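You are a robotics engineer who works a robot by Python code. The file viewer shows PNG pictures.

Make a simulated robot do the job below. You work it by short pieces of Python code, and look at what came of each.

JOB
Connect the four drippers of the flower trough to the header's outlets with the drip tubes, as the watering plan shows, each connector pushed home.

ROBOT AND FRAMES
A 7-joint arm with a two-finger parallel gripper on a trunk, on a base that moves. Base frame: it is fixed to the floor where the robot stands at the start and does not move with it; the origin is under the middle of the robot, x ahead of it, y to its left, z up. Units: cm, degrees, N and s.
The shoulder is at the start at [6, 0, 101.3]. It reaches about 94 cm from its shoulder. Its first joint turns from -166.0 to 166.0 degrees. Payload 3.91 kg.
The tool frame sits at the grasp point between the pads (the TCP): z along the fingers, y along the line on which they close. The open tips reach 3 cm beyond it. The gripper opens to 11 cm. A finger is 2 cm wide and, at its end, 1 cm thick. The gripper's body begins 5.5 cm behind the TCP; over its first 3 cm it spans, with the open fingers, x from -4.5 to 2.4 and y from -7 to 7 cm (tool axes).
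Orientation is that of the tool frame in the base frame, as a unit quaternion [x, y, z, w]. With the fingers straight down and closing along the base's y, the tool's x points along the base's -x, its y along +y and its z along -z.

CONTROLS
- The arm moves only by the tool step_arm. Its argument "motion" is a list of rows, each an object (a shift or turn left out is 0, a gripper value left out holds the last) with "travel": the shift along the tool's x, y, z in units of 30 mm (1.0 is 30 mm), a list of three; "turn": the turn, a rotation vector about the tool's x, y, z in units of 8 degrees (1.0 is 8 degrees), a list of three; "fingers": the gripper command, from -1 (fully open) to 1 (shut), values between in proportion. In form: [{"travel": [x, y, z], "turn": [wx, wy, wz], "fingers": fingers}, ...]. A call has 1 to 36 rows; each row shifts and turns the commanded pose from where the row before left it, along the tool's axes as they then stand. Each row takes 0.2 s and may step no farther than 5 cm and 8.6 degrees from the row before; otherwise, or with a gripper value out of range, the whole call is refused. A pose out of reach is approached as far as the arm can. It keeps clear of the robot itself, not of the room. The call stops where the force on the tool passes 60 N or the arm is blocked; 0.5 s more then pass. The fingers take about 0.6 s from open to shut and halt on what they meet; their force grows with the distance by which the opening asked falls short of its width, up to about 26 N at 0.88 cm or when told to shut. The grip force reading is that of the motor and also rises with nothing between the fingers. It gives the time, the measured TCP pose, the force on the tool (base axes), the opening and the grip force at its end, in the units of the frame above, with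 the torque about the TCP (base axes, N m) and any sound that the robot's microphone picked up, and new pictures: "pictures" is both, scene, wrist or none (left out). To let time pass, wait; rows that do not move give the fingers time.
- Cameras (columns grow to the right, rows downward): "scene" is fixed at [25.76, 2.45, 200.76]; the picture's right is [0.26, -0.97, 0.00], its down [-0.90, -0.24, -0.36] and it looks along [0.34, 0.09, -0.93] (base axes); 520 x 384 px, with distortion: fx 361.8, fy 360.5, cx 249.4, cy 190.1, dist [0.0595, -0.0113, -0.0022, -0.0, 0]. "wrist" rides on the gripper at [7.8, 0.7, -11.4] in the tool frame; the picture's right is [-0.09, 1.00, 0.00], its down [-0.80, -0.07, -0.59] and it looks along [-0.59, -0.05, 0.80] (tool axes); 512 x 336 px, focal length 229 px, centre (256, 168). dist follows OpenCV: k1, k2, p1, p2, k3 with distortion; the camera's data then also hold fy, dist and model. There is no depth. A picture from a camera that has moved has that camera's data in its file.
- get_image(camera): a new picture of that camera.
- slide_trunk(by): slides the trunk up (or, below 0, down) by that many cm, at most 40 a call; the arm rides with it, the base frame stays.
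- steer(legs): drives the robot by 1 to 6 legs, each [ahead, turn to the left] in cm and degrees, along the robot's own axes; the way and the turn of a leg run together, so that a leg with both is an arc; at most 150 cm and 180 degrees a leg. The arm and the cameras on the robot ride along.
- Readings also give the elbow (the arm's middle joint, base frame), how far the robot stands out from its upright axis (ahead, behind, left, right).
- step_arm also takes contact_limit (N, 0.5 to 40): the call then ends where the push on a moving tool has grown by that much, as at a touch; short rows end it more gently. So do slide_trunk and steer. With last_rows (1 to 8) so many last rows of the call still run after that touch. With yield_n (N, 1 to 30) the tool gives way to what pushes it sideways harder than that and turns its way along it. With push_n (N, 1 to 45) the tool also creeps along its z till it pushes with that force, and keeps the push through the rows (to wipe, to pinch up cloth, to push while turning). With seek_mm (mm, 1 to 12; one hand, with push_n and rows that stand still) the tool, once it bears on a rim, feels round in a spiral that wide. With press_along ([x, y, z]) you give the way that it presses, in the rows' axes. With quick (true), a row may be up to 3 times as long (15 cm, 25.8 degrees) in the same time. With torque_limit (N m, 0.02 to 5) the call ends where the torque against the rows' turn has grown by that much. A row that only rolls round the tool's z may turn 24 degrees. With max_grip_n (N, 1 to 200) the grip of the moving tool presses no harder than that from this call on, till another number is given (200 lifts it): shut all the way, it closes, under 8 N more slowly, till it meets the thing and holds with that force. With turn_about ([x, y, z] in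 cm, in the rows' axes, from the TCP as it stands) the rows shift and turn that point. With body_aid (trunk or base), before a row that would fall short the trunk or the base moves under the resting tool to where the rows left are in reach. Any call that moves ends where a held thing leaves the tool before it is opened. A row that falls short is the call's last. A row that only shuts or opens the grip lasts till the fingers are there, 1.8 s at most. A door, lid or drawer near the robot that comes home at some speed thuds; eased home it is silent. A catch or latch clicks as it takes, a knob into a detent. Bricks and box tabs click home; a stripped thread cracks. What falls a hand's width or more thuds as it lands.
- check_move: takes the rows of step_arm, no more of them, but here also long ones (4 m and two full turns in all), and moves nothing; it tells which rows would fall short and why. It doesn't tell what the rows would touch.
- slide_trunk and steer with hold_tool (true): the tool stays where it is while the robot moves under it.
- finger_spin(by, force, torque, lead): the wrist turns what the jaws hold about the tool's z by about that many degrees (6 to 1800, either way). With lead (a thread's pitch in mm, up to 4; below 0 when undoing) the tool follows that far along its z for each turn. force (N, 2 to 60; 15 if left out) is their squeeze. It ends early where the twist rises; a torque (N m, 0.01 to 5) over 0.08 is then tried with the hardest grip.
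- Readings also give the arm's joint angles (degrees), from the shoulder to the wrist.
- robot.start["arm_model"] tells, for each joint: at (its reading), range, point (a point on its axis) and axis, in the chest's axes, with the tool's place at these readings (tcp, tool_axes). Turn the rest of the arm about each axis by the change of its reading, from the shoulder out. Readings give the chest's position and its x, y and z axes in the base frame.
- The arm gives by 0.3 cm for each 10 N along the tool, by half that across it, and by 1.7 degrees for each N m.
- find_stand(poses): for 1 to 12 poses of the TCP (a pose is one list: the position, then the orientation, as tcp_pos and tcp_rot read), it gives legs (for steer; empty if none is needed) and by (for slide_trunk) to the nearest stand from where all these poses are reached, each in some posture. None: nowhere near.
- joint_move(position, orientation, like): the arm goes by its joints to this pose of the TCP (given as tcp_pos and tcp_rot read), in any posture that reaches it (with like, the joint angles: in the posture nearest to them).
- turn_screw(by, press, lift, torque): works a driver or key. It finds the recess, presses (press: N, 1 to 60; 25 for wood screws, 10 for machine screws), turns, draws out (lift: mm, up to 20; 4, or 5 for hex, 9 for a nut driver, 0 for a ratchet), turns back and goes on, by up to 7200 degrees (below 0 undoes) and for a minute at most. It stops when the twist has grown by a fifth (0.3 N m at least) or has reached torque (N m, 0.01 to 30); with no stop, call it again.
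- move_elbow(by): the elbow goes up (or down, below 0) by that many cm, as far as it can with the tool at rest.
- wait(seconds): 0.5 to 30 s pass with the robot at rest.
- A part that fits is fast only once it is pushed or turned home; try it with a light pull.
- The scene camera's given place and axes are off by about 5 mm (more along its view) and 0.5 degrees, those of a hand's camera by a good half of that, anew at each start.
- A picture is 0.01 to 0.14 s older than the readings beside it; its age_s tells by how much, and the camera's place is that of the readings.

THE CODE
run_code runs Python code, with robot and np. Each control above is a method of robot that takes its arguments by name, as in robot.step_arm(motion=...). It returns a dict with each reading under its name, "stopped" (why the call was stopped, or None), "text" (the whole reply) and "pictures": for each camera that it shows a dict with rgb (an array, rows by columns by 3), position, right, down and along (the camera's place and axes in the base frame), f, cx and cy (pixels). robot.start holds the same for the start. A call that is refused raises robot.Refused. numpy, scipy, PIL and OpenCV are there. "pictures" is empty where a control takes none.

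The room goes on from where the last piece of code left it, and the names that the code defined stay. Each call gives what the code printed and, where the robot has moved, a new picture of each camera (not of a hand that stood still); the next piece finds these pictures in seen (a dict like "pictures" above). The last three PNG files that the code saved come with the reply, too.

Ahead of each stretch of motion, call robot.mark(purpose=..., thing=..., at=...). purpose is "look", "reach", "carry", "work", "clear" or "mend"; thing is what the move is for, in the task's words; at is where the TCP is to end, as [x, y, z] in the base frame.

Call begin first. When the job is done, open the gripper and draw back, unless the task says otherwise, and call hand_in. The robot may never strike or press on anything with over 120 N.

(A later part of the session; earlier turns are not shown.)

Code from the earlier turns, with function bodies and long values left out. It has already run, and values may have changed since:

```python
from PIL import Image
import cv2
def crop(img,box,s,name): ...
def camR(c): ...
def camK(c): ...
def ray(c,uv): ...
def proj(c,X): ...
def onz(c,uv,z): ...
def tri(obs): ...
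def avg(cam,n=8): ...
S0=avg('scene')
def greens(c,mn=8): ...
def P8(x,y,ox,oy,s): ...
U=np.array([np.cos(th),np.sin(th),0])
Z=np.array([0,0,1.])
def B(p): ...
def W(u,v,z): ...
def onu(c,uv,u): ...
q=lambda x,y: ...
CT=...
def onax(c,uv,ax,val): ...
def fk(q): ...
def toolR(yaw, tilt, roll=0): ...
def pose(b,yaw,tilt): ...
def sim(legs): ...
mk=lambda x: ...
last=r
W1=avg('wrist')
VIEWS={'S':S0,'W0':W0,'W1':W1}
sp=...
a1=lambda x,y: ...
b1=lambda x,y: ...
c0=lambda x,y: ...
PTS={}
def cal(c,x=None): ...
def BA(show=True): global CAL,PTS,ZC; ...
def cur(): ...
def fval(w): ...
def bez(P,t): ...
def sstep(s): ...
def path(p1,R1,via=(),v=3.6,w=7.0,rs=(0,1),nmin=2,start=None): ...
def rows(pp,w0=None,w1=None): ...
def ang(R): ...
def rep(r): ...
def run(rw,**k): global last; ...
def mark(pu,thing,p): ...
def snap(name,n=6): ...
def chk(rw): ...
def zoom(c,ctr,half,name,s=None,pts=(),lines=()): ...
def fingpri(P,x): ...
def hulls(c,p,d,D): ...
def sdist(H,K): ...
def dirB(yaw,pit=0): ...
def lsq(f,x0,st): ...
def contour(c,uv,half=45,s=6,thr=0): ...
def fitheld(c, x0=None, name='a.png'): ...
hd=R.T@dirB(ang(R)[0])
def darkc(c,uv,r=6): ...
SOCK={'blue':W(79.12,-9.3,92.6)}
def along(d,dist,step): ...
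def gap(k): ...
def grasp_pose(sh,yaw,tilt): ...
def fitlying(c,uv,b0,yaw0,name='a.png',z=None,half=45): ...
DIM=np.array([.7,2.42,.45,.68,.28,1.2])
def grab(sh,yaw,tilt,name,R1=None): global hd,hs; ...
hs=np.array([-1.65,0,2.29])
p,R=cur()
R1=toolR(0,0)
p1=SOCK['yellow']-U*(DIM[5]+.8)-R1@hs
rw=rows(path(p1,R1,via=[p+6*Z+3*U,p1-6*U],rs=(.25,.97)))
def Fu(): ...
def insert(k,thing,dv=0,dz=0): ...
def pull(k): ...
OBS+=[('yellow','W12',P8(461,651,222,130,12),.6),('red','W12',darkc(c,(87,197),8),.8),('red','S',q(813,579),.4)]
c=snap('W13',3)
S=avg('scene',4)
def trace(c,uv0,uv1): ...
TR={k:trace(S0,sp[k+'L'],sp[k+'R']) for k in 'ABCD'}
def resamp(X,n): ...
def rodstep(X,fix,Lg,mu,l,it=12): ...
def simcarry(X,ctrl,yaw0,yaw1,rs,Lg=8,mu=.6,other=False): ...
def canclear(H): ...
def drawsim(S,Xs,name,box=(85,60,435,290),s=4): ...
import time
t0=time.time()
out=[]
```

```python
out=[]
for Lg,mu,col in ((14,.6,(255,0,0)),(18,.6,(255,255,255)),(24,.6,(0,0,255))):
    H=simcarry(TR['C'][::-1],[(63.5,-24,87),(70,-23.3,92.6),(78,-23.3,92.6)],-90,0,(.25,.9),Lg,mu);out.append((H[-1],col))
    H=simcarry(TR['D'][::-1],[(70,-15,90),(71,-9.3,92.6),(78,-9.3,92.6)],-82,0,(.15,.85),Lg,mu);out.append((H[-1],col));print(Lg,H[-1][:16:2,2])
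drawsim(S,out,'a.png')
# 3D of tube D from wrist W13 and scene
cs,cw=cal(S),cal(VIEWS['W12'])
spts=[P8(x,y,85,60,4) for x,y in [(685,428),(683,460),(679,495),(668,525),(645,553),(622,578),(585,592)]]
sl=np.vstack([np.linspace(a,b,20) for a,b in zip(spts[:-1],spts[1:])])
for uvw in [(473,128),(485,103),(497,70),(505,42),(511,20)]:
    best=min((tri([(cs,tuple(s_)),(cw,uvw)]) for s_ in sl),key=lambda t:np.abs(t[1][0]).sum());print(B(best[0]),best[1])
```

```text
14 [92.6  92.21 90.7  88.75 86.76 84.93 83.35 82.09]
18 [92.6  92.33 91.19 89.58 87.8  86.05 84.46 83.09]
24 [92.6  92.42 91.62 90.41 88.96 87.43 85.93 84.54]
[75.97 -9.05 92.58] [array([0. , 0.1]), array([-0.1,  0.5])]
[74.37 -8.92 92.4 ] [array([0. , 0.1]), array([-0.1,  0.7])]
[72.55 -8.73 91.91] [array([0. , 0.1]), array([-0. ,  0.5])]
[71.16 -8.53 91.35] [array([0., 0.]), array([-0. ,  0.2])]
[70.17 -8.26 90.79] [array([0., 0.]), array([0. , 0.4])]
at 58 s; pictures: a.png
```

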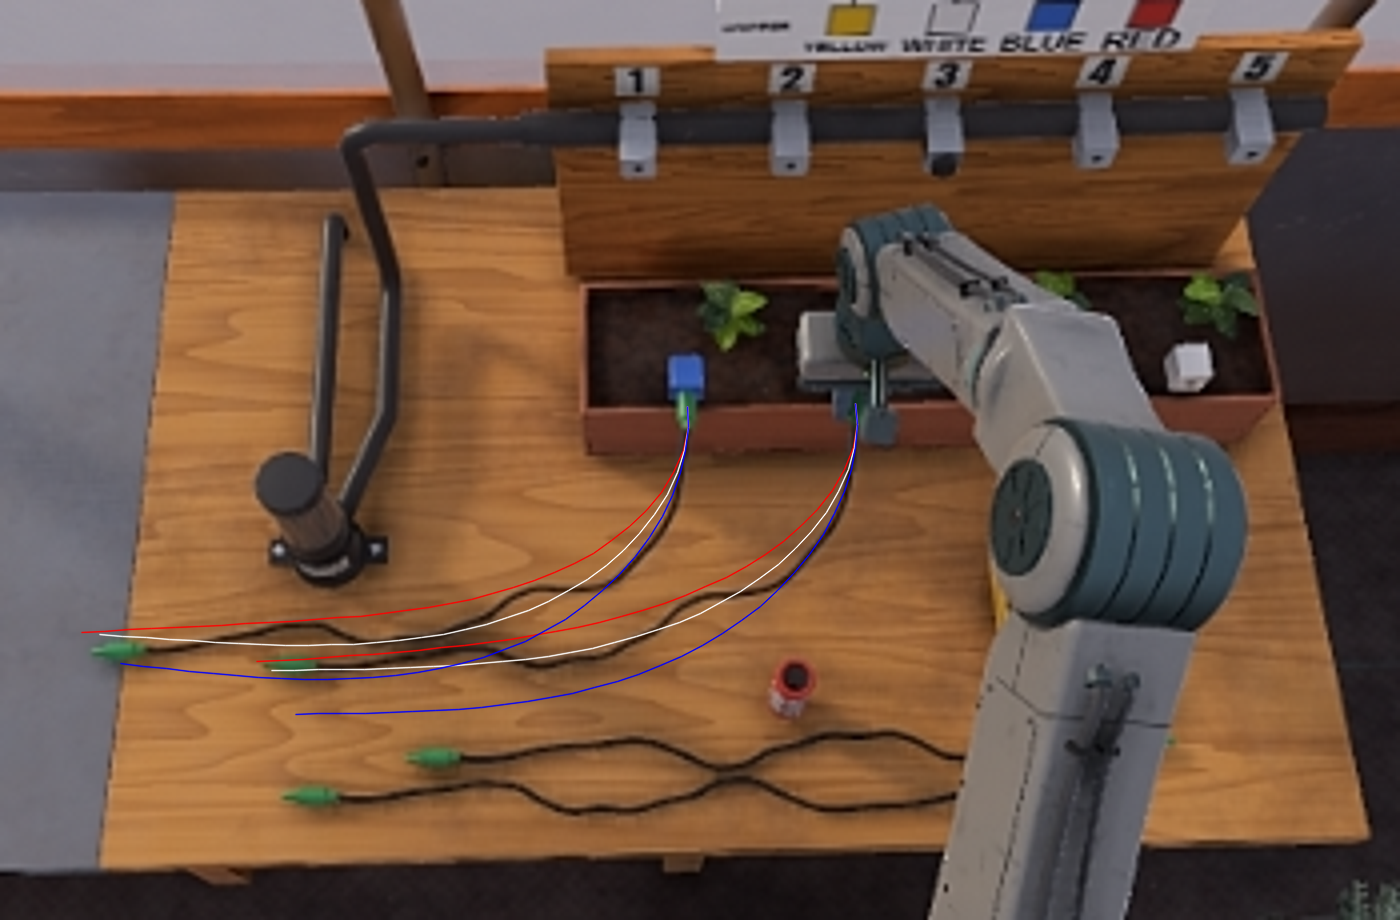

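```python
def summ(n,H): 
    X=H[-1];d=X[-1]-X[-2];print(n,'can',canclear(H),'free end',X[-1],'yaw',round(np.degrees(np.arctan2(d[1],d[0]))),'min u',round(min(h[:,0].min() for h in H),1))
outs=[[],[]]
for Lg,mu in ((15.5,.3),(19,.6)):
  for k in 'BA':
    for dn,v in (('red',-37.3),('white',-51.3)):
        X=TR[k][::-1];H=simcarry(X,[X[0]+(0,0,12),(68,v,92.6),(78,v,92.6)],-90,0,(.25,.9),Lg,mu);summ(k+'R '+dn,H);outs[0].append((H[-1],(255,0,0) if k=='B' else (255,255,255)))
        X=TR[k];H=simcarry(X,[X[0]+(0,-5,25),(55,v,112),(66,v,92.6),(78,v,92.6)],90,0,(.3,.9),Lg,mu);summ(k+'L '+dn,H);outs[1].append((H[-1],(255,0,0) if k=='B' else (255,255,255)))
drawsim(S0,outs[0],'a.png');drawsim(S0,outs[1],'b.png',box=(130,60,480,310))
cs=cal(S0);print(B(onz(cs,P8(700,763,85,180,8),80.05)),B(onz(cs,P8(1378,792,255,170,8),80.05)))
```

```text
BR red can (np.float64(0.0), np.float64(82.1)) free end [50.34  9.13 80.26] yaw 100 min u 50.3
BL red can (np.float64(1.7), None) free end [ 46.64 -73.59  80.26] yaw -84 min u 42.5
BR white can (np.float64(1.2), None) free end [50.63 -4.59 80.27] yaw 99 min u 50.6
BL white can (np.float64(1.8), None) free end [ 42.97 -84.38  80.26] yaw -90 min u 41.1
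AR red can (np.float64(0.0), np.float64(81.8)) free end [47.55  8.17 80.26] yaw 105 min u 47.3
AL red can (np.float64(4.6), None) free end [ 36.71 -70.29  80.26] yaw -106 min u 36.7
AR white can (np.float64(3.1), None) free end [48.   -5.43 80.27] yaw 103 min u 47.3
AL white can (np.float64(4.0), None) free end [ 31.86 -80.32  80.26] yaw -117 min u 31.9
BR red can (np.float64(0.0), np.float64(83.5)) free end [50.77  9.87 80.27] yaw 100 min u 50.8
BL red can (np.float64(1.8), None) free end [ 49.9  -67.49  80.27] yaw -72 min u 40.0
BR white can (np.float64(0.8), None) free end [50.81 -4.11 80.27] yaw 100 min u 50.8
BL white can (np.float64(2.0), None) free end [ 49.42 -73.98  80.27] yaw -71 min u 38.4
AR red can (np.float64(0.0), np.float64(83.0)) free end [47.95  8.9  80.27] yaw 104 min u 47.3
AL red can (np.float64(4.0), None) free end [ 40.1  -63.99  80.27] yaw -92 min u 36.8
AR white can (np.float64(2.6), None) free end [48.18 -5.   80.27] yaw 104 min u 47.3
AL white can (np.float64(3.4), None) free end [ 36.55 -70.91  80.27] yaw -100 min u 35.3
[43.04 18.98 80.05] [ 43.76 -64.54  80.05]
at 58 s; pictures: a.png, b.png
```

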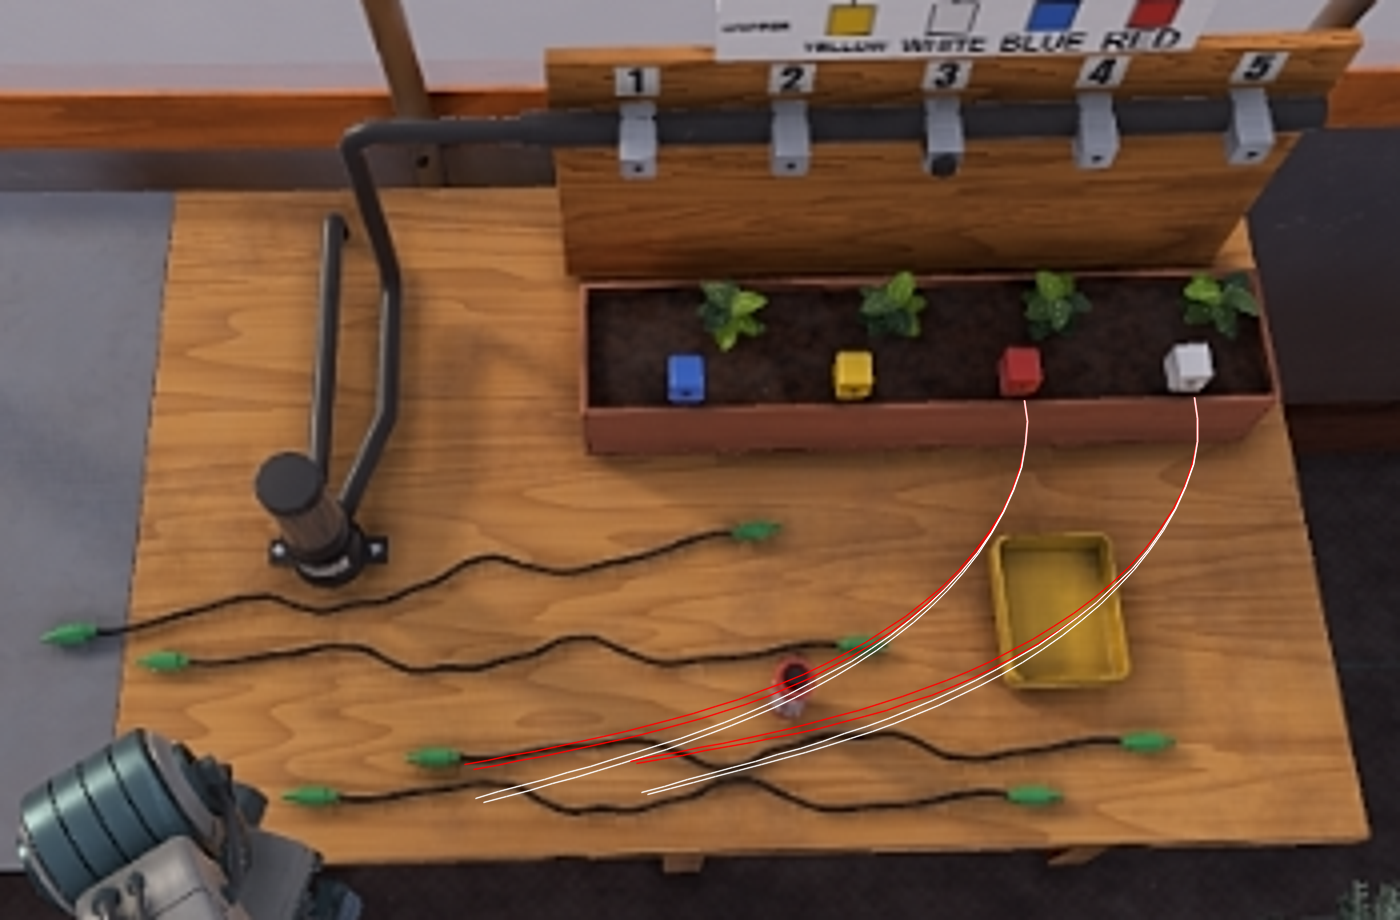

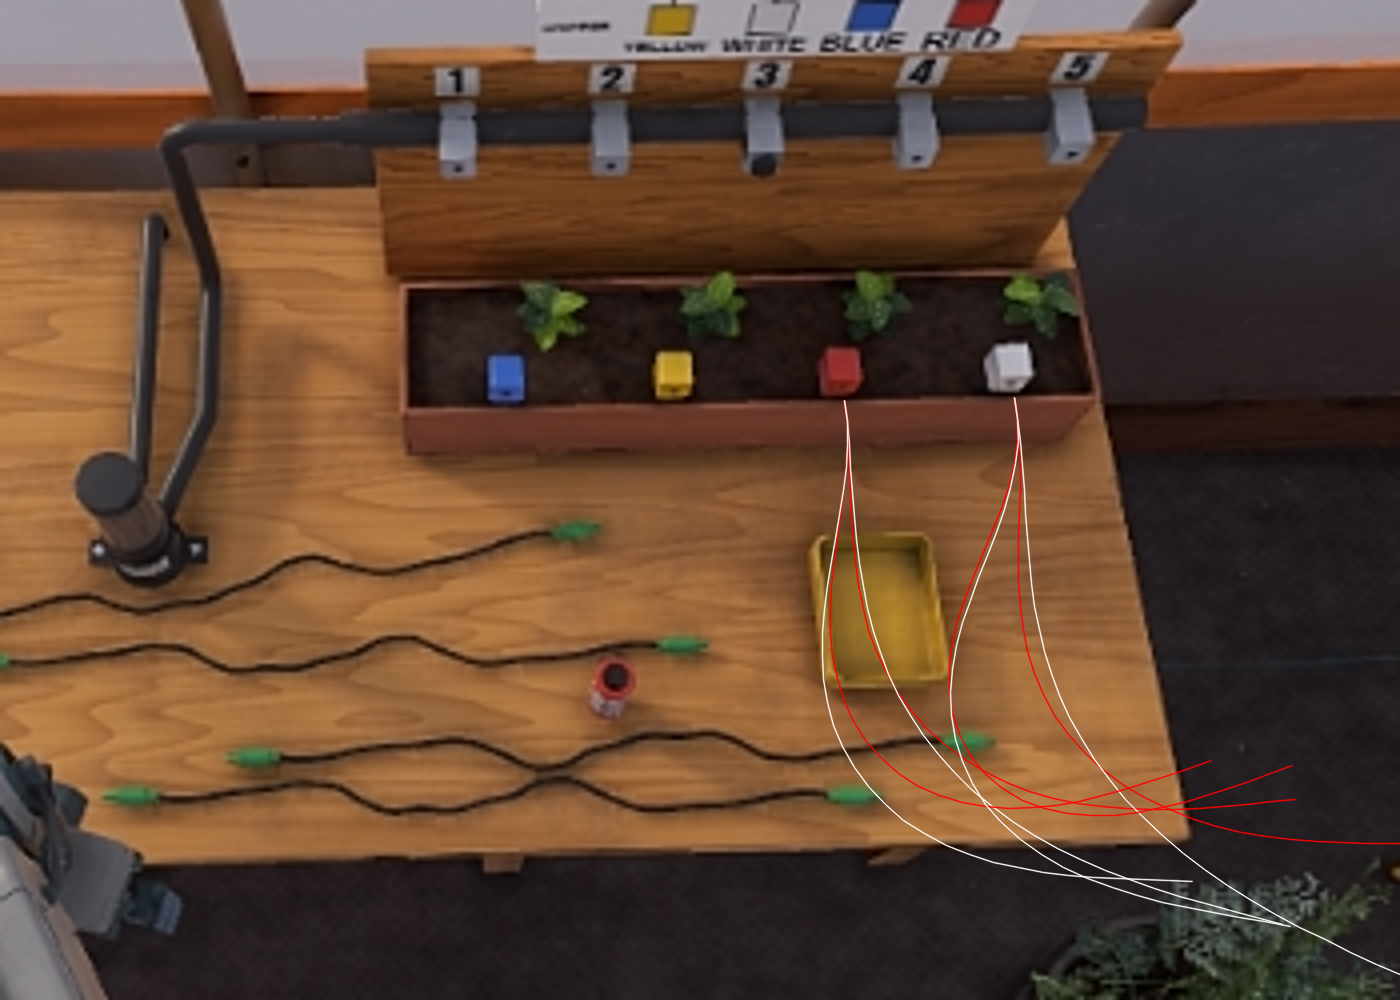

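```python
for n,(a,b) in dict(fl=((650,487),(447,165)),fr=((895,475),(207,203))).items(): print(n,[B(onz(cal(S0),P8(*a,255,170,8),z)) for z in (83,84)])
print(B(tri([(cal(S0),P8(895,475,255,170,8)),(cal(W1),a1(209,205))])[0]))
X=TR['B'][::-1];out=[]
for Lg,mu in ((15.5,.3),(19,.6)):
    for ctrl,rs in (([X[0]+(0,0,12),(68,-37.3,92.6)],(.05,.5)),([X[0]+(0,0,12),(72,-50,92.6),(72,-37.3,92.6)],(.1,.6)),([X[0]+(0,-4,12),(74,-60,92.6),(73,-37.3,92.6)],(.1,.6)),([X[0]+(0,-6,12),(76,-68,96),(74,-40,92.6)],(.1,.6))):
        H=simcarry(X,ctrl+[(75.5,-37.3,92.6)],-90,0,rs,Lg,mu);H+=simcarry(H[-1],[(78,-37.3,92.6)],0,0,(0,1),Lg,mu);summ(str(Lg),H);Y=H[-1];print('   u at can',np.interp(-17.45,Y[8:,1],Y[8:,0]).round(1),'hand min v',min(h[0,1] for h in H).round(1))
for Lg,mu in ((15.5,.3),(19,.6)):
    for k in 'BA':
        X=TR[k][::-1];H=simcarry(X,[X[0]+(0,-4,20),(75,-53,105),(91,-53,105)],-90,0,(.15,.7),Lg,mu);summ(k+' o5',H)
```

```text
fl [array([ 56.3 , -35.59,  83.  ]), array([ 56.04, -35.34,  84.  ])]
fr [array([ 56.66, -45.86,  83.  ]), array([ 56.39, -45.51,  84.  ])]
[ 56.93 -45.98  82.58]
15.5 can (np.float64(0.0), np.float64(80.9)) free end [49.61  7.7  80.26] yaw 95 min u 47.0
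   u at can 54.6 hand min v -47.3
15.5 can (np.float64(2.3), None) free end [50.36  5.06 80.26] yaw 86 min u 49.4
   u at can 51.6 hand min v -47.4
15.5 can (np.float64(2.4), None) free end [50.07  1.45 80.26] yaw 80 min u 48.4
   u at can 48.9 hand min v -51.5
15.5 can (np.float64(2.3), None) free end [48.17 -1.31 80.26] yaw 81 min u 46.7
   u at can 46.9 hand min v -55.2
19 can (np.float64(0.0), np.float64(82.0)) free end [49.66  8.39 80.27] yaw 96 min u 46.5
   u at can 55.0 hand min v -47.3
19 can (np.float64(2.2), None) free end [50.37  5.37 80.27] yaw 86 min u 49.1
   u at can 51.8 hand min v -47.4
19 can (np.float64(2.3), None) free end [50.56  1.22 80.27] yaw 82 min u 48.9
   u at can 49.3 hand min v -51.5
19 can (np.float64(2.3), None) free end [50.34 -2.47 80.27] yaw 76 min u 47.4
   u at can 47.7 hand min v -55.2
B o5 can (np.float64(1.2), None) free end [ 53.08 -18.98  80.24] yaw 123 min u 50.8
A o5 can (np.float64(2.9), None) free end [ 51.66 -19.97  80.23] yaw 125 min u 47.3
B o5 can (np.float64(0.4), np.float64(80.6)) free end [ 53.32 -17.25  80.22] yaw 120 min u 50.8
A o5 can (np.float64(2.3), None) free end [ 51.67 -18.37  80.22] yaw 123 min u 47.3
at 58 s; pictures: none, as the robot has not moved
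```

```python
def release(thing,w=3.0):
    p,R=cur();mark('clear',thing,p+3*Z);run([{'travel':[float(a) for a in hd*.25/3],'fingers':fval(w)},{}])
def hover(sh,yaw,tilt,thing,name,via=None,h=6,rs=(.12,.92),R1=None):
    pg,R_=grasp_pose(sh,yaw,tilt);R1=R_ if R1 is None else R1;p,R=cur();p1=pg-h*R1[:,2]
    mark('reach',thing,pg)
    rw=rows(path(p1,R1,via=[p-9*R[:,2]-2*U]+(via or [])+[p1-9*R1[:,2]],rs=rs));print(len(rw))
    t=robot.check_move(motion=rw[:36])['text'];print(t);assert 'every row' in t
    run(rw);print('err',B(cur()[0]-p1))
    c=snap(name,4);uv=proj(cal(c),sh-1.2*dirB(yaw))[0]
    return fitlying(c,uv,B(sh),yaw)
release('connector in the yellow dripper')
sh,yaw=hover(PTS['BR']+1.3*dirB(-90),-90,20,'connector of the third drip tube','W14')
```

```text
tcpB [ 77.49 -23.25  94.86] ang [-0.18  0.08 -0.24] F_B [ 0.4  -0.75  0.  ] | t: 58.3 | wrist_torque: [0.0, -0.04, -0.02] | gripper_width: 2.95 | gripper_force: 0.1 | joint angles: [15.5, 49.2, 19.3, 86.9, -20.1, 47.4, 12.5] | joints allow a turn about the tool's z of: [210.0, -210.0] | chest z 114.36
19
every row is in reach
tcpB [ 51.92 -44.01  88.69] ang [-89.98  19.87   0.31] F_B [ 0.07 -0.12  0.6 ] | t: 62.6 | wrist_torque: [-0.01, 0.02, 0.01] | gripper_width: 2.95 | gripper_force: 0.0 | joint angles: [2.3, 42.0, -27.6, 132.2, -13.3, 1.6, 82.0] | joints allow a turn about the tool's z of: [180.0, -320.0] | chest z 114.35
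err [ 0.2  -0.06 -0.15]
lying [ 51.79 -48.88 -90.02] 0.43597854395553604
a.png origin 216 78 scale 12
at 63 s; pictures: scene, wrist, a.png
```

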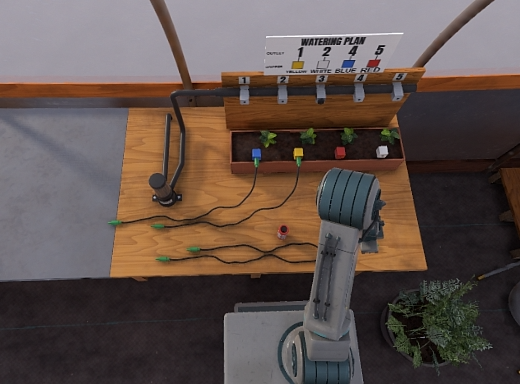

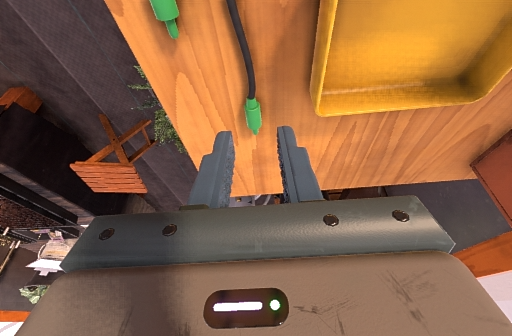

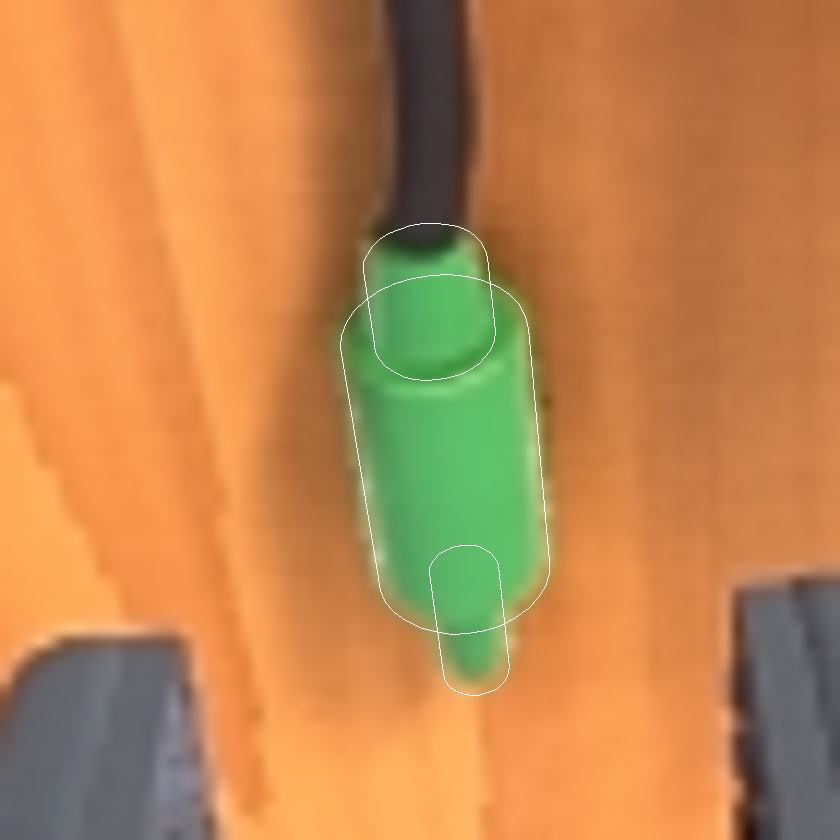

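```python
def grab(sh,yaw,tilt,name,R1=None):
    global hs,hd
    pg,R_=grasp_pose(sh,yaw,tilt);R1=R_ if R1 is None else R1
    run(rows(path(pg,R1,via=[pg+2*Z],v=1.8)))
    e=B(cur()[0]-pg);print('err',e)
    if last['stopped'] or np.linalg.norm(last['wrist_force'])>8 or np.linalg.norm(e)>.5: print('HALT');return
    p,R=cur();run(rows([(p,R),((p+pg)/2,R)],w1=1.9)+[{'fingers':1.0}])
    p,R=cur();hs=R.T@(sh-p);hs[1]=0;hd=R.T@dirB(ang(R)[0]);print('hs',hs,hd)
    c=snap(name,3);zoom(c,(257,148),35,'a.png',lines=hulls(cal(CT),hs,hd,DIM))
grab(sh,yaw,20,'W15')
```

```text
tcpB [ 51.57 -46.3   83.21] ang [-90.16  19.95  -0.34] F_B [ 0.24 -0.59  0.3 ] | t: 64.1 | wrist_torque: [0.01, 0.02, -0.03] | gripper_width: 2.95 | gripper_force: 0.0 | joint angles: [7.5, 51.6, -25.2, 127.9, -12.6, -4.0, 81.1] | joints allow a turn about the tool's z of: [190.0, -340.0] | chest z 114.35
err [-0.22  0.09  0.01]
tcpB [ 51.73 -46.38  83.16] ang [-90.16  19.95  -0.34] F_B [ 0.38 -0.11 -0.2 ] | t: 64.8 | wrist_torque: [-0.02, 0.01, 0.0] | gripper_width: 1.25 | gripper_force: 26.1 | joint angles: [7.5, 51.6, -25.2, 127.7, -12.5, -3.8, 81.1] | joints allow a turn about the tool's z of: [190.0, -340.0] | chest z 114.35
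hs [-1.53  0.    3.11] [-0.94 -0.    0.34]
a.png origin 222 113 scale 12
at 65 s; pictures: scene, wrist, a.png
```

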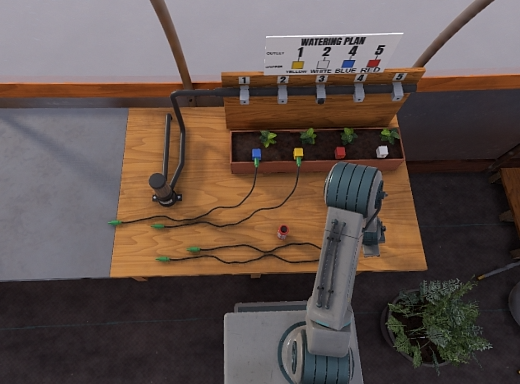

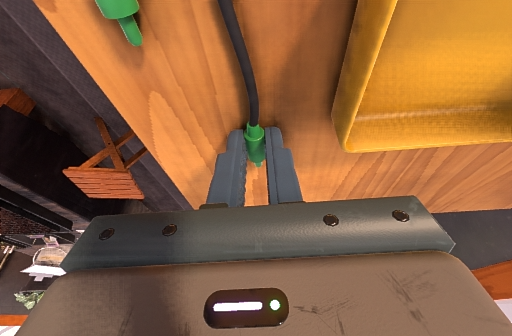

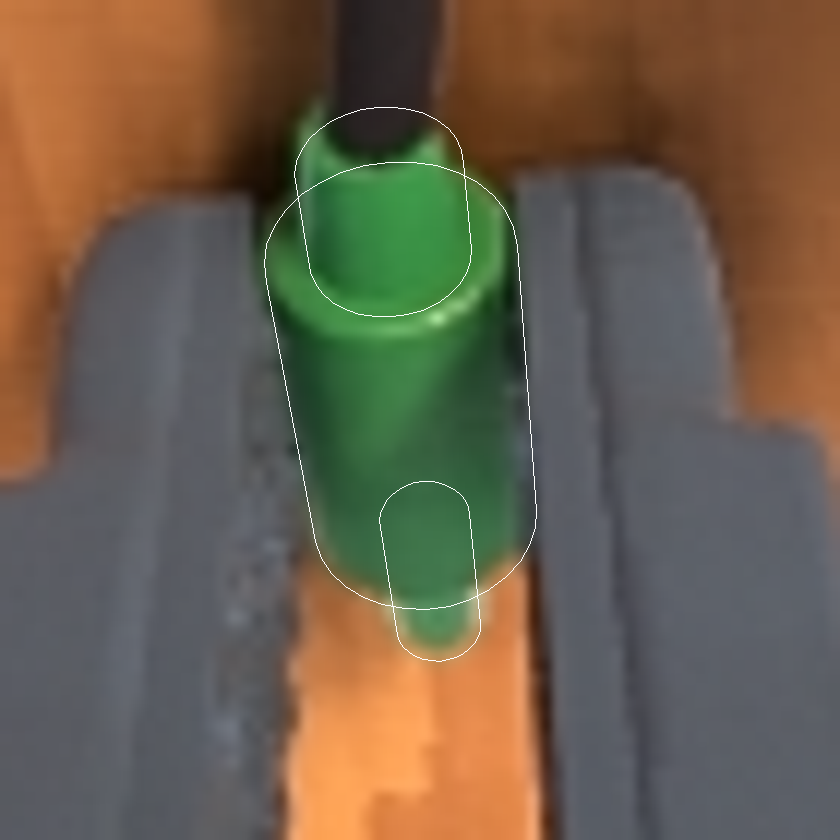

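```python
SOCK['red']=W(79.27,-37.28,92.57)
def view_sock(k,name):
    c=snap(name,3);zoom(c,(257,160),35,'a.png',pts=proj(cal(c),SOCK[k]),lines=hulls(cal(CT),hs,hd,DIM));print('gap',gap(k))
    g=-gap(k)[0];print('expected px on axis',proj(cal(CT),hs+hd*g),'dark',darkc(c,proj(cal(c),SOCK[k])[0]+[0,1],6))
p,R=cur();R1=toolR(0,20);p1=SOCK['red']-U*(DIM[5]+1.3)-R1@hs
mark('carry','drip tube connector to the red dripper',p1)
rw=rows(path(p1,R1,via=[p+15*Z,W(69,-50,95.5),W(70.5,-37.3,95)],rs=(.1,.65)));print(len(rw));chk(rw);run(rw)
view_sock('red','W16')
```

```text
26
check: every row is in reach
tcpB [ 74.38 -37.22  95.18] ang [ 0.15 19.99 -0.27] F_B [-0.34 -0.11 -0.4 ] | t: 70.5 | wrist_torque: [0.01, 0.0, 0.02] | gripper_width: 1.25 | gripper_force: 25.8 | joint angles: [47.2, 46.9, 37.8, 104.8, -53.2, 24.1, 24.4] | joints allow a turn about the tool's z of: [250.0, -210.0] | chest z 114.22
a.png origin 222 125 scale 12
gap [-2.39  0.06  0.21]
expected px on axis [[259.06 172.68]] dark (np.float64(258.28248031496065), np.float64(171.86707677165356))
at 70 s; pictures: scene, wrist, a.png
```

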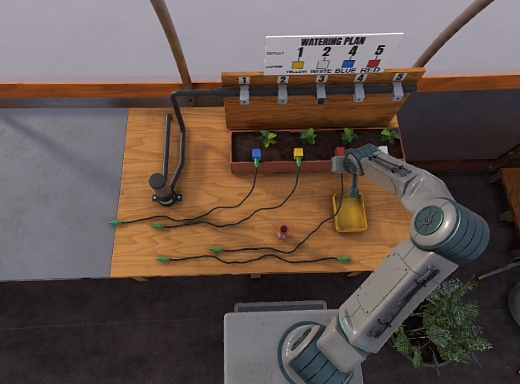

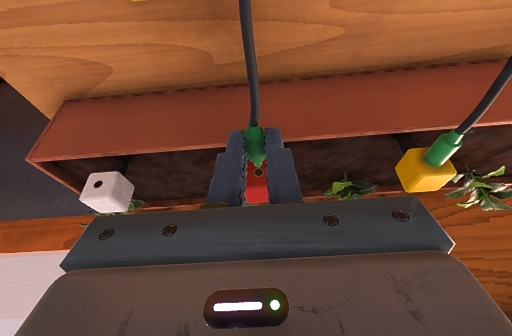

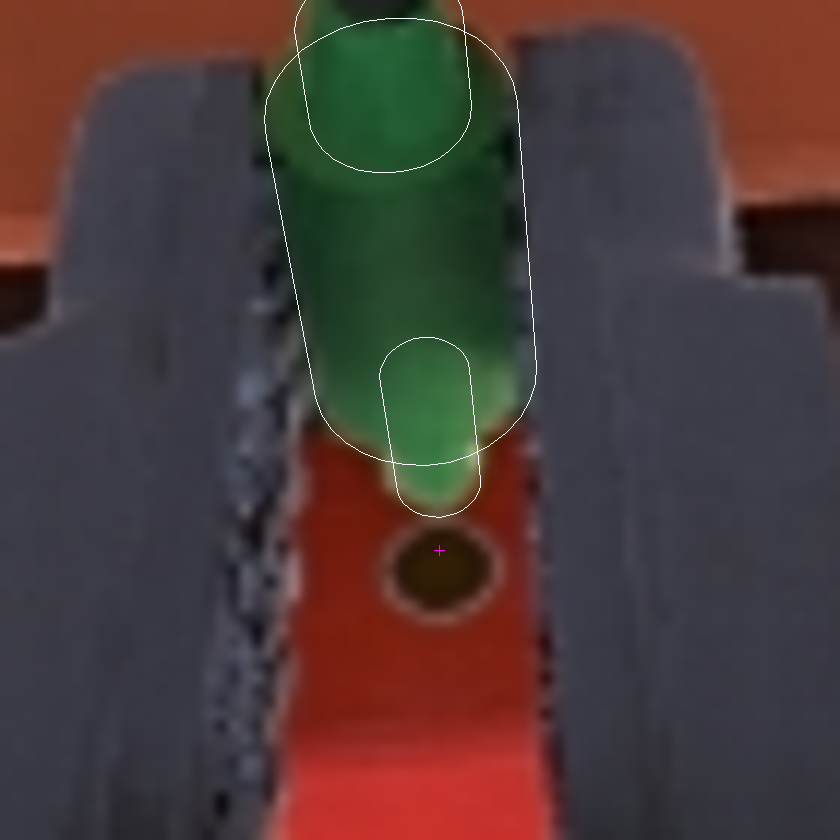

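```python
c=VIEWS['W16'];OBS+=[('white','W16',darkc(c,(98,184),8),.8),('red','W16',(258.3,171.9),.8)]
ok=insert('red','the red dripper',dv=-.03,dz=-.08);print(ok)
```

```text
tcpB [ 75.92 -37.23  94.95] ang [ 0.16 19.88 -0.25] F_B [-2.17 -0.29 -0.1 ] | t: 72.0 | wrist_torque: [-0.03, 0.04, 0.01] | gripper_width: 1.25 | gripper_force: 25.9 | joint angles: [46.2, 48.8, 38.1, 101.4, -52.4, 26.0, 23.2] | joints allow a turn about the tool's z of: [240.0, -210.0] | chest z 114.22
 gap [-0.86  0.05 -0.02]
tcpB [ 76.96 -37.34  95.09] ang [ 0.26 18.83 -0.12] F_B [-17.81   0.83   0.8 ] | t: 73.9 | mean force: [-17.86, -3.65, 2.02] | wrist_torque: [-0.07, 0.34, 0.04] | gripper_width: 1.25 | gripper_force: 25.8 | joint angles: [45.6, 50.6, 39.0, 98.0, -51.1, 29.0, 21.3] | joints allow a turn about the tool's z of: [240.0, -200.0] | heard: snap | chest z 114.41
 gap [ 0.13 -0.05  0.07] -18.157859563977247
tcpB [ 76.87 -37.18  94.99] ang [ 0.41 20.13 -0.1 ] F_B [ 4.02 -1.2  -0.6 ] | t: 75.2 | mean force: [3.4, 0.06, -1.5] | wrist_torque: [0.01, -0.04, -0.03] | gripper_width: 1.25 | gripper_force: 26.0 | joint angles: [45.6, 49.5, 38.1, 99.7, -51.9, 26.5, 22.4] | joints allow a turn about the tool's z of: [240.0, -210.0] | chest z 114.29
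 gap [0.1  0.12 0.03] 3.2751285393313108
True
at 75 s; pictures: scene, wrist
```

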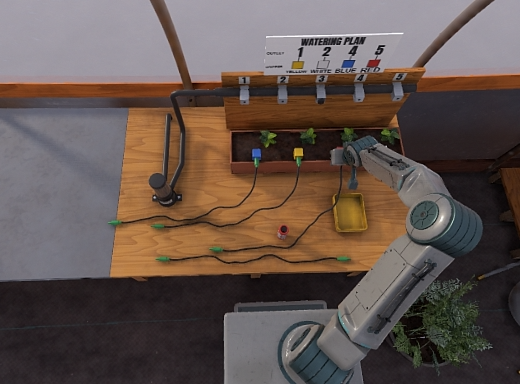

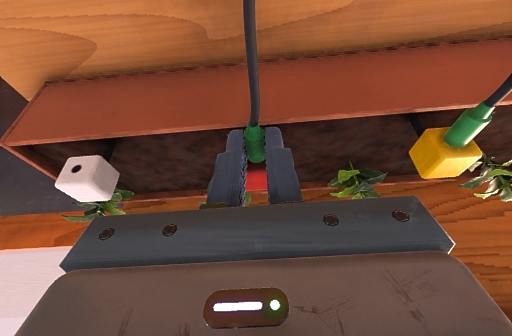

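```python
c=snap('W17',3);OBS.append(('white','W17',darkc(c,(76,168),8),1.0));BA(['red','white'])
release('connector in the red dripper')
sh,yaw=hover(W(47.35,-38.9,80.76),-90,12,'connector of the front drip tube','W18')
```

```text
rms 0.4924609477638578 cal [ 0.36 -0.09 -0.47  0.46  0.12 -0.57 -0.02 -0.16  0.08  0.18  0.35  0.28] sd [0.48 0.47 0.23 0.22 0.22 0.11 0.04 0.13 0.09 0.1  0.07 0.1  0.11] ZC 80.81625002971211
red [ 79.31 -37.25  92.67] [0.12 0.06 0.13]
white [ 79.27 -51.1   92.72] [0.25 0.14 0.19]
tcpB [ 76.86 -37.22  95.01] ang [ 0.3  20.24 -0.1 ] F_B [ 0.63  0.02 -0.1 ] | t: 75.7 | wrist_torque: [-0.04, -0.05, 0.0] | gripper_width: 2.96 | gripper_force: 0.0 | joint angles: [45.5, 49.6, 38.0, 99.5, -51.9, 26.5, 22.4] | joints allow a turn about the tool's z of: [240.0, -210.0] | chest z 114.29
19
every row is in reach
tcpB [ 47.32 -35.53  89.25] ang [-90.15  11.92  -0.41] F_B [-0.63 -0.02  0.9 ] | t: 79.9 | wrist_torque: [-0.02, -0.01, -0.01] | gripper_width: 2.96 | gripper_force: 0.0 | joint angles: [1.7, 35.4, -20.2, 143.2, -52.3, -0.2, 125.3] | joints allow a turn about the tool's z of: [180.0, -340.0] | chest z 114.33
err [-0.03 -0.01  0.2 ]
lying [ 47.27 -38.77 -90.96] 0.30509832821858635
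a.png origin 218 79 scale 12
at 80 s; pictures: scene, wrist, a.png
```

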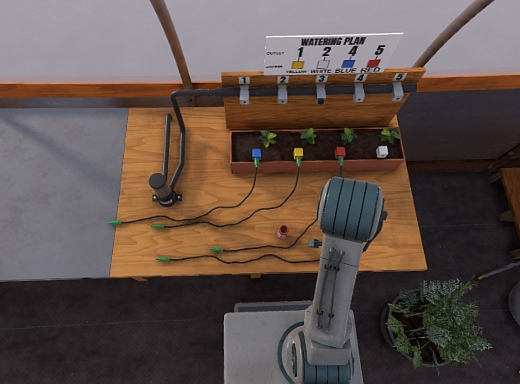

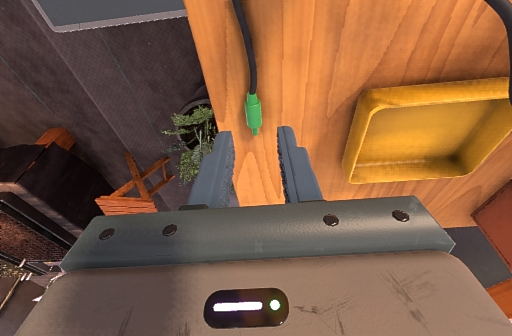

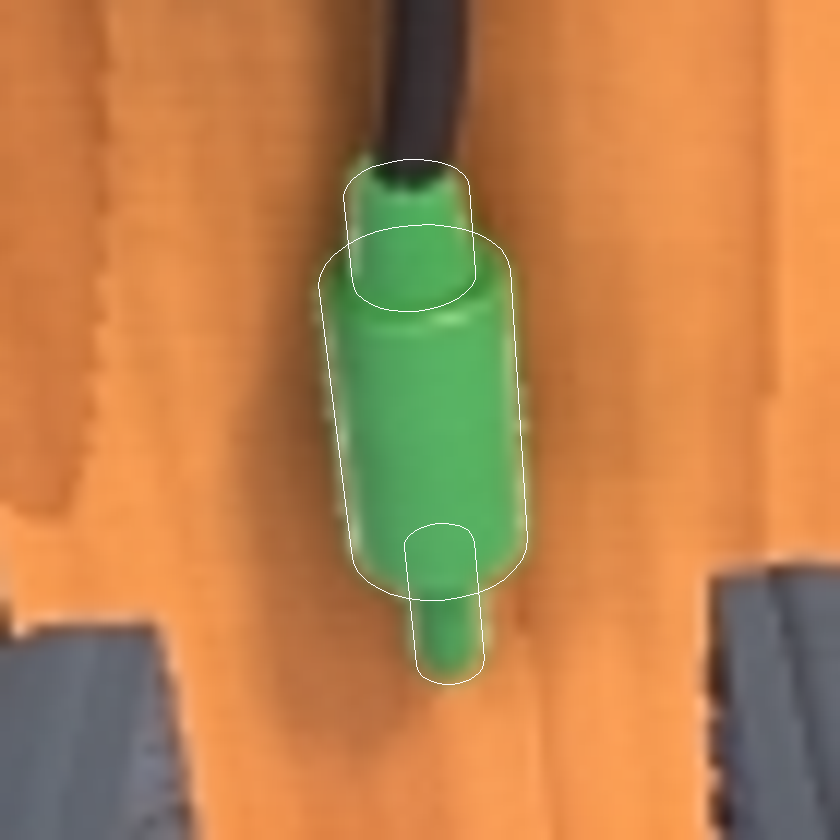

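```python
grab(sh,yaw,12,'W19')
X=TR['A'][::-1]
for Lg,mu in ((15.5,.3),(19,.6)):
    for ctrl,rs in (([X[0]+(0,0,14),(64,-51.2,92.6)],(.25,.9)),([X[0]+(0,-2,14),(60,-51.2,93)],(.2,.75)),([X[0]+(0,0,14),(62,-46,94),(68,-51.2,92.6)],(.3,.95))):
        H=simcarry(X,ctrl+[(75.5,-51.2,92.6)],-90,0,rs,Lg,mu);H+=simcarry(H[-1],[(78,-51.2,92.6)],0,0,(0,1),Lg,mu);summ(str(Lg),H);Y=H[-1];print('   u at can',np.interp(-17.45,Y[8:,1],Y[8:,0]).round(1))
```

```text
tcpB [ 47.27 -36.69  83.18] ang [-91.09  11.8    0.03] F_B [-0.24 -0.45  0.3 ] | t: 81.3 | wrist_torque: [0.0, 0.01, -0.01] | gripper_width: 2.94 | gripper_force: 0.1 | joint angles: [-5.5, 50.9, -29.3, 139.9, -49.2, -14.2, 127.1] | joints allow a turn about the tool's z of: [190.0, -350.0] | chest z 114.34
err [-0.04 -0.05 -0.  ]
tcpB [ 47.31 -36.67  83.18] ang [-91.09  11.8    0.03] F_B [ 0.6  -0.08  0.4 ] | t: 82.3 | wrist_torque: [0.01, -0.02, 0.03] | gripper_width: 1.25 | gripper_force: 25.5 | joint angles: [-5.4, 50.8, -29.1, 139.8, -49.2, -14.0, 127.1] | joints allow a turn about the tool's z of: [190.0, -350.0] | chest z 114.33
hs [-1.56  0.    2.8 ] [-0.98  0.    0.2 ]
a.png origin 222 113 scale 12
15.5 can (np.float64(4.0), None) free end [47.07 -5.89 80.27] yaw 104 min u 47.1
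   u at can 50.0
15.5 can (np.float64(5.5), None) free end [45.11 -6.92 80.27] yaw 106 min u 45.1
   u at can 48.2
15.5 can (np.float64(3.3), None) free end [47.94 -5.49 80.27] yaw 102 min u 47.3
   u at can 50.7
19 can (np.float64(3.3), None) free end [47.25 -5.22 80.27] yaw 105 min u 47.3
   u at can 50.6
19 can (np.float64(4.6), None) free end [45.48 -6.08 80.27] yaw 108 min u 45.5
   u at can 49.2
19 can (np.float64(2.7), None) free end [48.04 -4.86 80.27] yaw 104 min u 47.3
   u at can 51.3
at 82 s; pictures: scene, wrist, a.png
```

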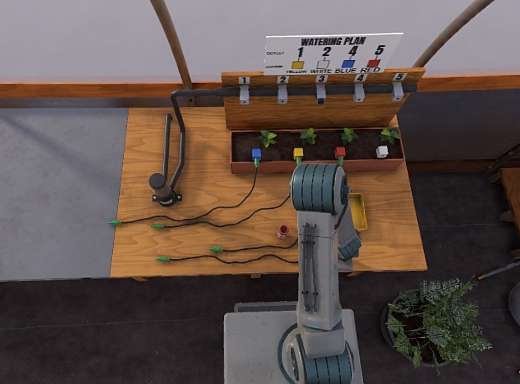

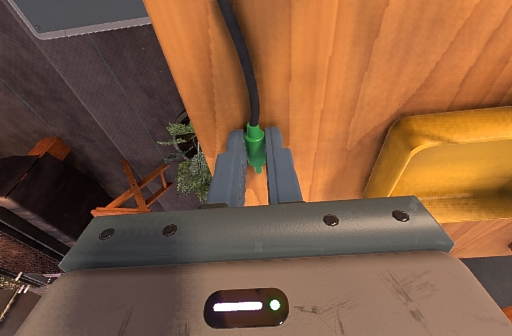

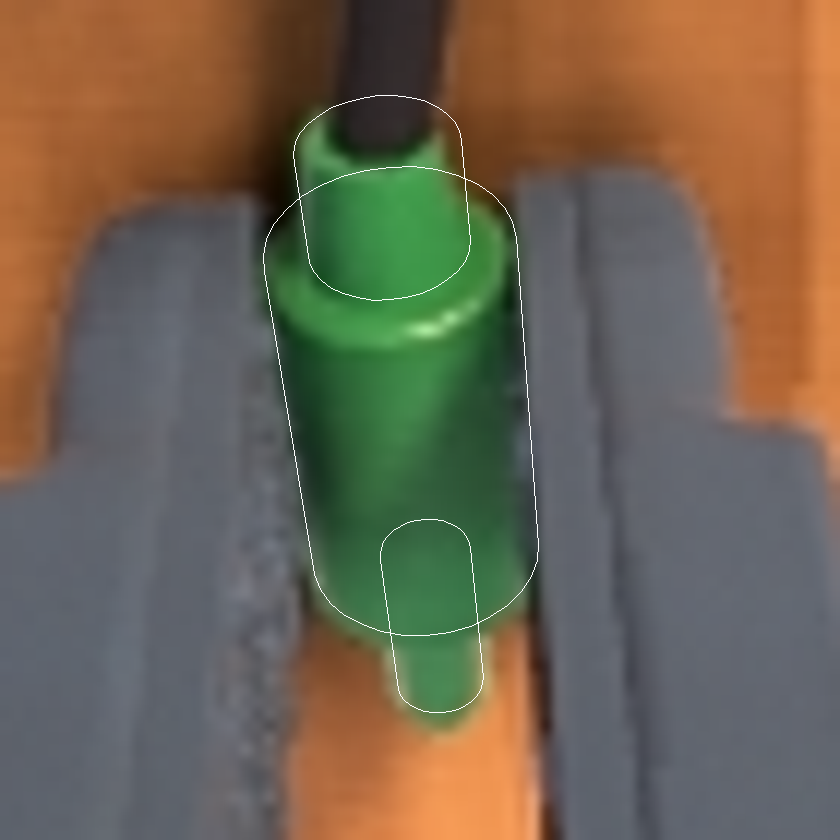

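```python
hs=hs+.15*hd
SOCK['white']=W(79.3,-51.2,92.58)
p,R=cur();R1=toolR(0,11.8);p1=SOCK['white']-U*(DIM[5]+1.1)-R1@hs
mark('carry','drip tube connector to the white dripper',p1)
rw=rows(path(p1,R1,via=[p+15*Z+.5*U,W(62,-47,97),W(67,-51.2,95)],rs=(.28,.93)));print(len(rw));chk(rw);run(rw)
view_sock('white','W20')
```

```text
23
check: every row is in reach
tcpB [ 74.9  -51.    95.05] ang [ 0.12 11.92 -0.25] F_B [ 1.5  -0.55 -0.3 ] | t: 87.2 | wrist_torque: [0.05, 0.01, -0.05] | gripper_width: 1.25 | gripper_force: 25.9 | joint angles: [59.8, 60.0, 48.1, 84.2, -49.9, 46.5, 2.0] | joints allow a turn about the tool's z of: [240.0, -180.0] | chest z 114.48
a.png origin 222 125 scale 12
gap [-2.14  0.19  0.05]
expected px on axis [[259.22 178.  ]] dark (np.float64(255.7413043478261), np.float64(178.96613712374582))
at 87 s; pictures: scene, wrist, a.png
```

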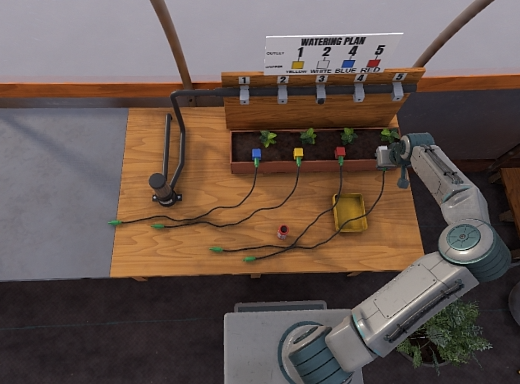

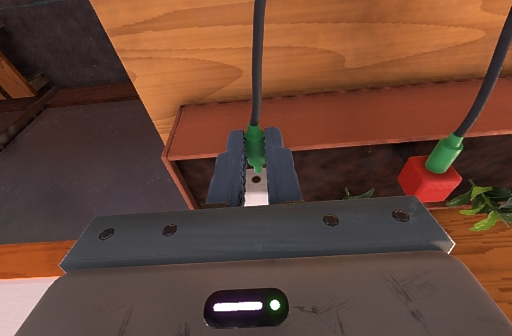

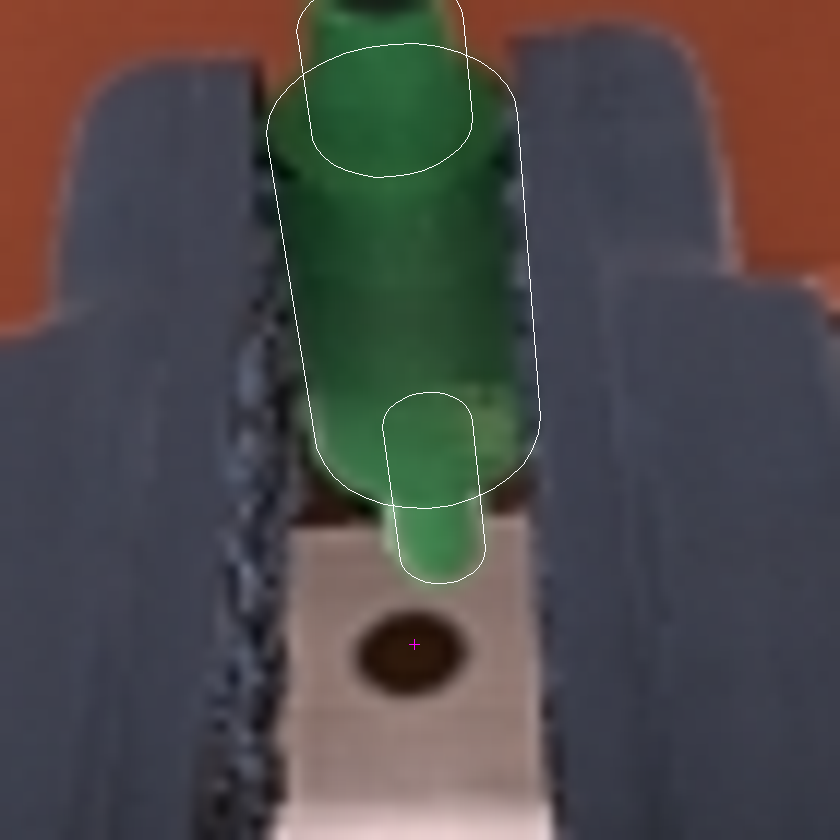

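```python
ok=insert('white','the white dripper',dv=-.25,dz=.03);print(ok)
S=avg('scene',6);crop(S['rgb'],(85,140,405,290),5,'a.png')
for g in greens(S,12): print(g[0],B(onz(cal(S),g[0],80.76)))
cs=cal(S0)
bb=onz(cs,q(132,412),80.05);print('board',B(bb))
for n,p in dict(o1=(237,252),o2=(466,248),o4=(926,237),o5=(1158,231)).items():
    print(n,[B(onz(cs,q(*p),z)) for z in (102,104,106,108)])
```

```text
tcpB [ 76.16 -51.3   94.97] ang [ 0.12 11.69 -0.21] F_B [-2.74  0.61 -2.8 ] | t: 88.7 | wrist_torque: [-0.02, 0.09, 0.05] | gripper_width: 1.25 | gripper_force: 25.6 | joint angles: [58.0, 61.5, 48.0, 80.4, -49.3, 48.3, 0.9] | joints allow a turn about the tool's z of: [240.0, -180.0] | chest z 114.48
 gap [-0.89 -0.1  -0.03]
tcpB [ 77.23 -51.3   95.01] ang [ 0.25 10.57  0.06] F_B [-22.16   3.38  -1.2 ] | t: 91.0 | mean force: [-22.88, -2.59, -2.29] | wrist_torque: [0.01, 0.44, 0.09] | gripper_width: 1.25 | gripper_force: 25.7 | joint angles: [55.9, 63.1, 47.7, 76.0, -48.4, 51.3, -0.6] | joints allow a turn about the tool's z of: [230.0, -180.0] | heard: snap | chest z 114.4
 gap [ 0.13 -0.09 -0.04] -22.664979661356796
tcpB [ 77.22 -51.32  94.96] ang [ 0.23 12.25 -0.31] F_B [ 8.82 -1.9  -6.2 ] | t: 92.2 | mean force: [7.92, 1.07, -5.17] | wrist_torque: [-0.05, -0.02, -0.02] | gripper_width: 1.25 | gripper_force: 26.0 | joint angles: [57.1, 61.8, 47.5, 78.9, -48.8, 48.2, 0.4] | joints allow a turn about the tool's z of: [240.0, -180.0] | chest z 114.32
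 gap [ 0.19 -0.12 -0.02] 7.895182091971314
True
[298.2 160.7] [ 83.62 -25.15  80.76]
[340.6 160.1] [ 83.57 -40.74  80.76]
[256.1 161.6] [83.53 -9.62 80.76]
[113.7 222.2] [61.16 39.69 80.76]
[158.2 226. ] [59.52 24.53 80.76]
[216.6 249. ] [51.15  4.47 80.76]
[255.6 258.9] [47.59 -8.53 80.76]
board [98.29  1.36 80.05]
o1 [array([ 94.9,  -5.5, 102. ]), array([ 93.5 ,  -5.49, 104.  ]), array([ 92.09,  -5.49, 106.  ]), array([ 90.69,  -5.49, 108.  ])]
o2 [array([ 94.95, -17.87, 102.  ]), array([ 93.55, -17.62, 104.  ]), array([ 92.14, -17.37, 106.  ]), array([ 90.74, -17.12, 108.  ])]
o4 [array([ 95.1 , -42.68, 102.  ]), array([ 93.69, -41.92, 104.  ]), array([ 92.28, -41.17, 106.  ]), array([ 90.88, -40.42, 108.  ])]
o5 [array([ 95.13, -55.06, 102.  ]), array([ 93.73, -54.06, 104.  ]), array([ 92.32, -53.06, 106.  ]), array([ 90.91, -52.06, 108.  ])]
at 92 s; pictures: scene, wrist, a.png
```

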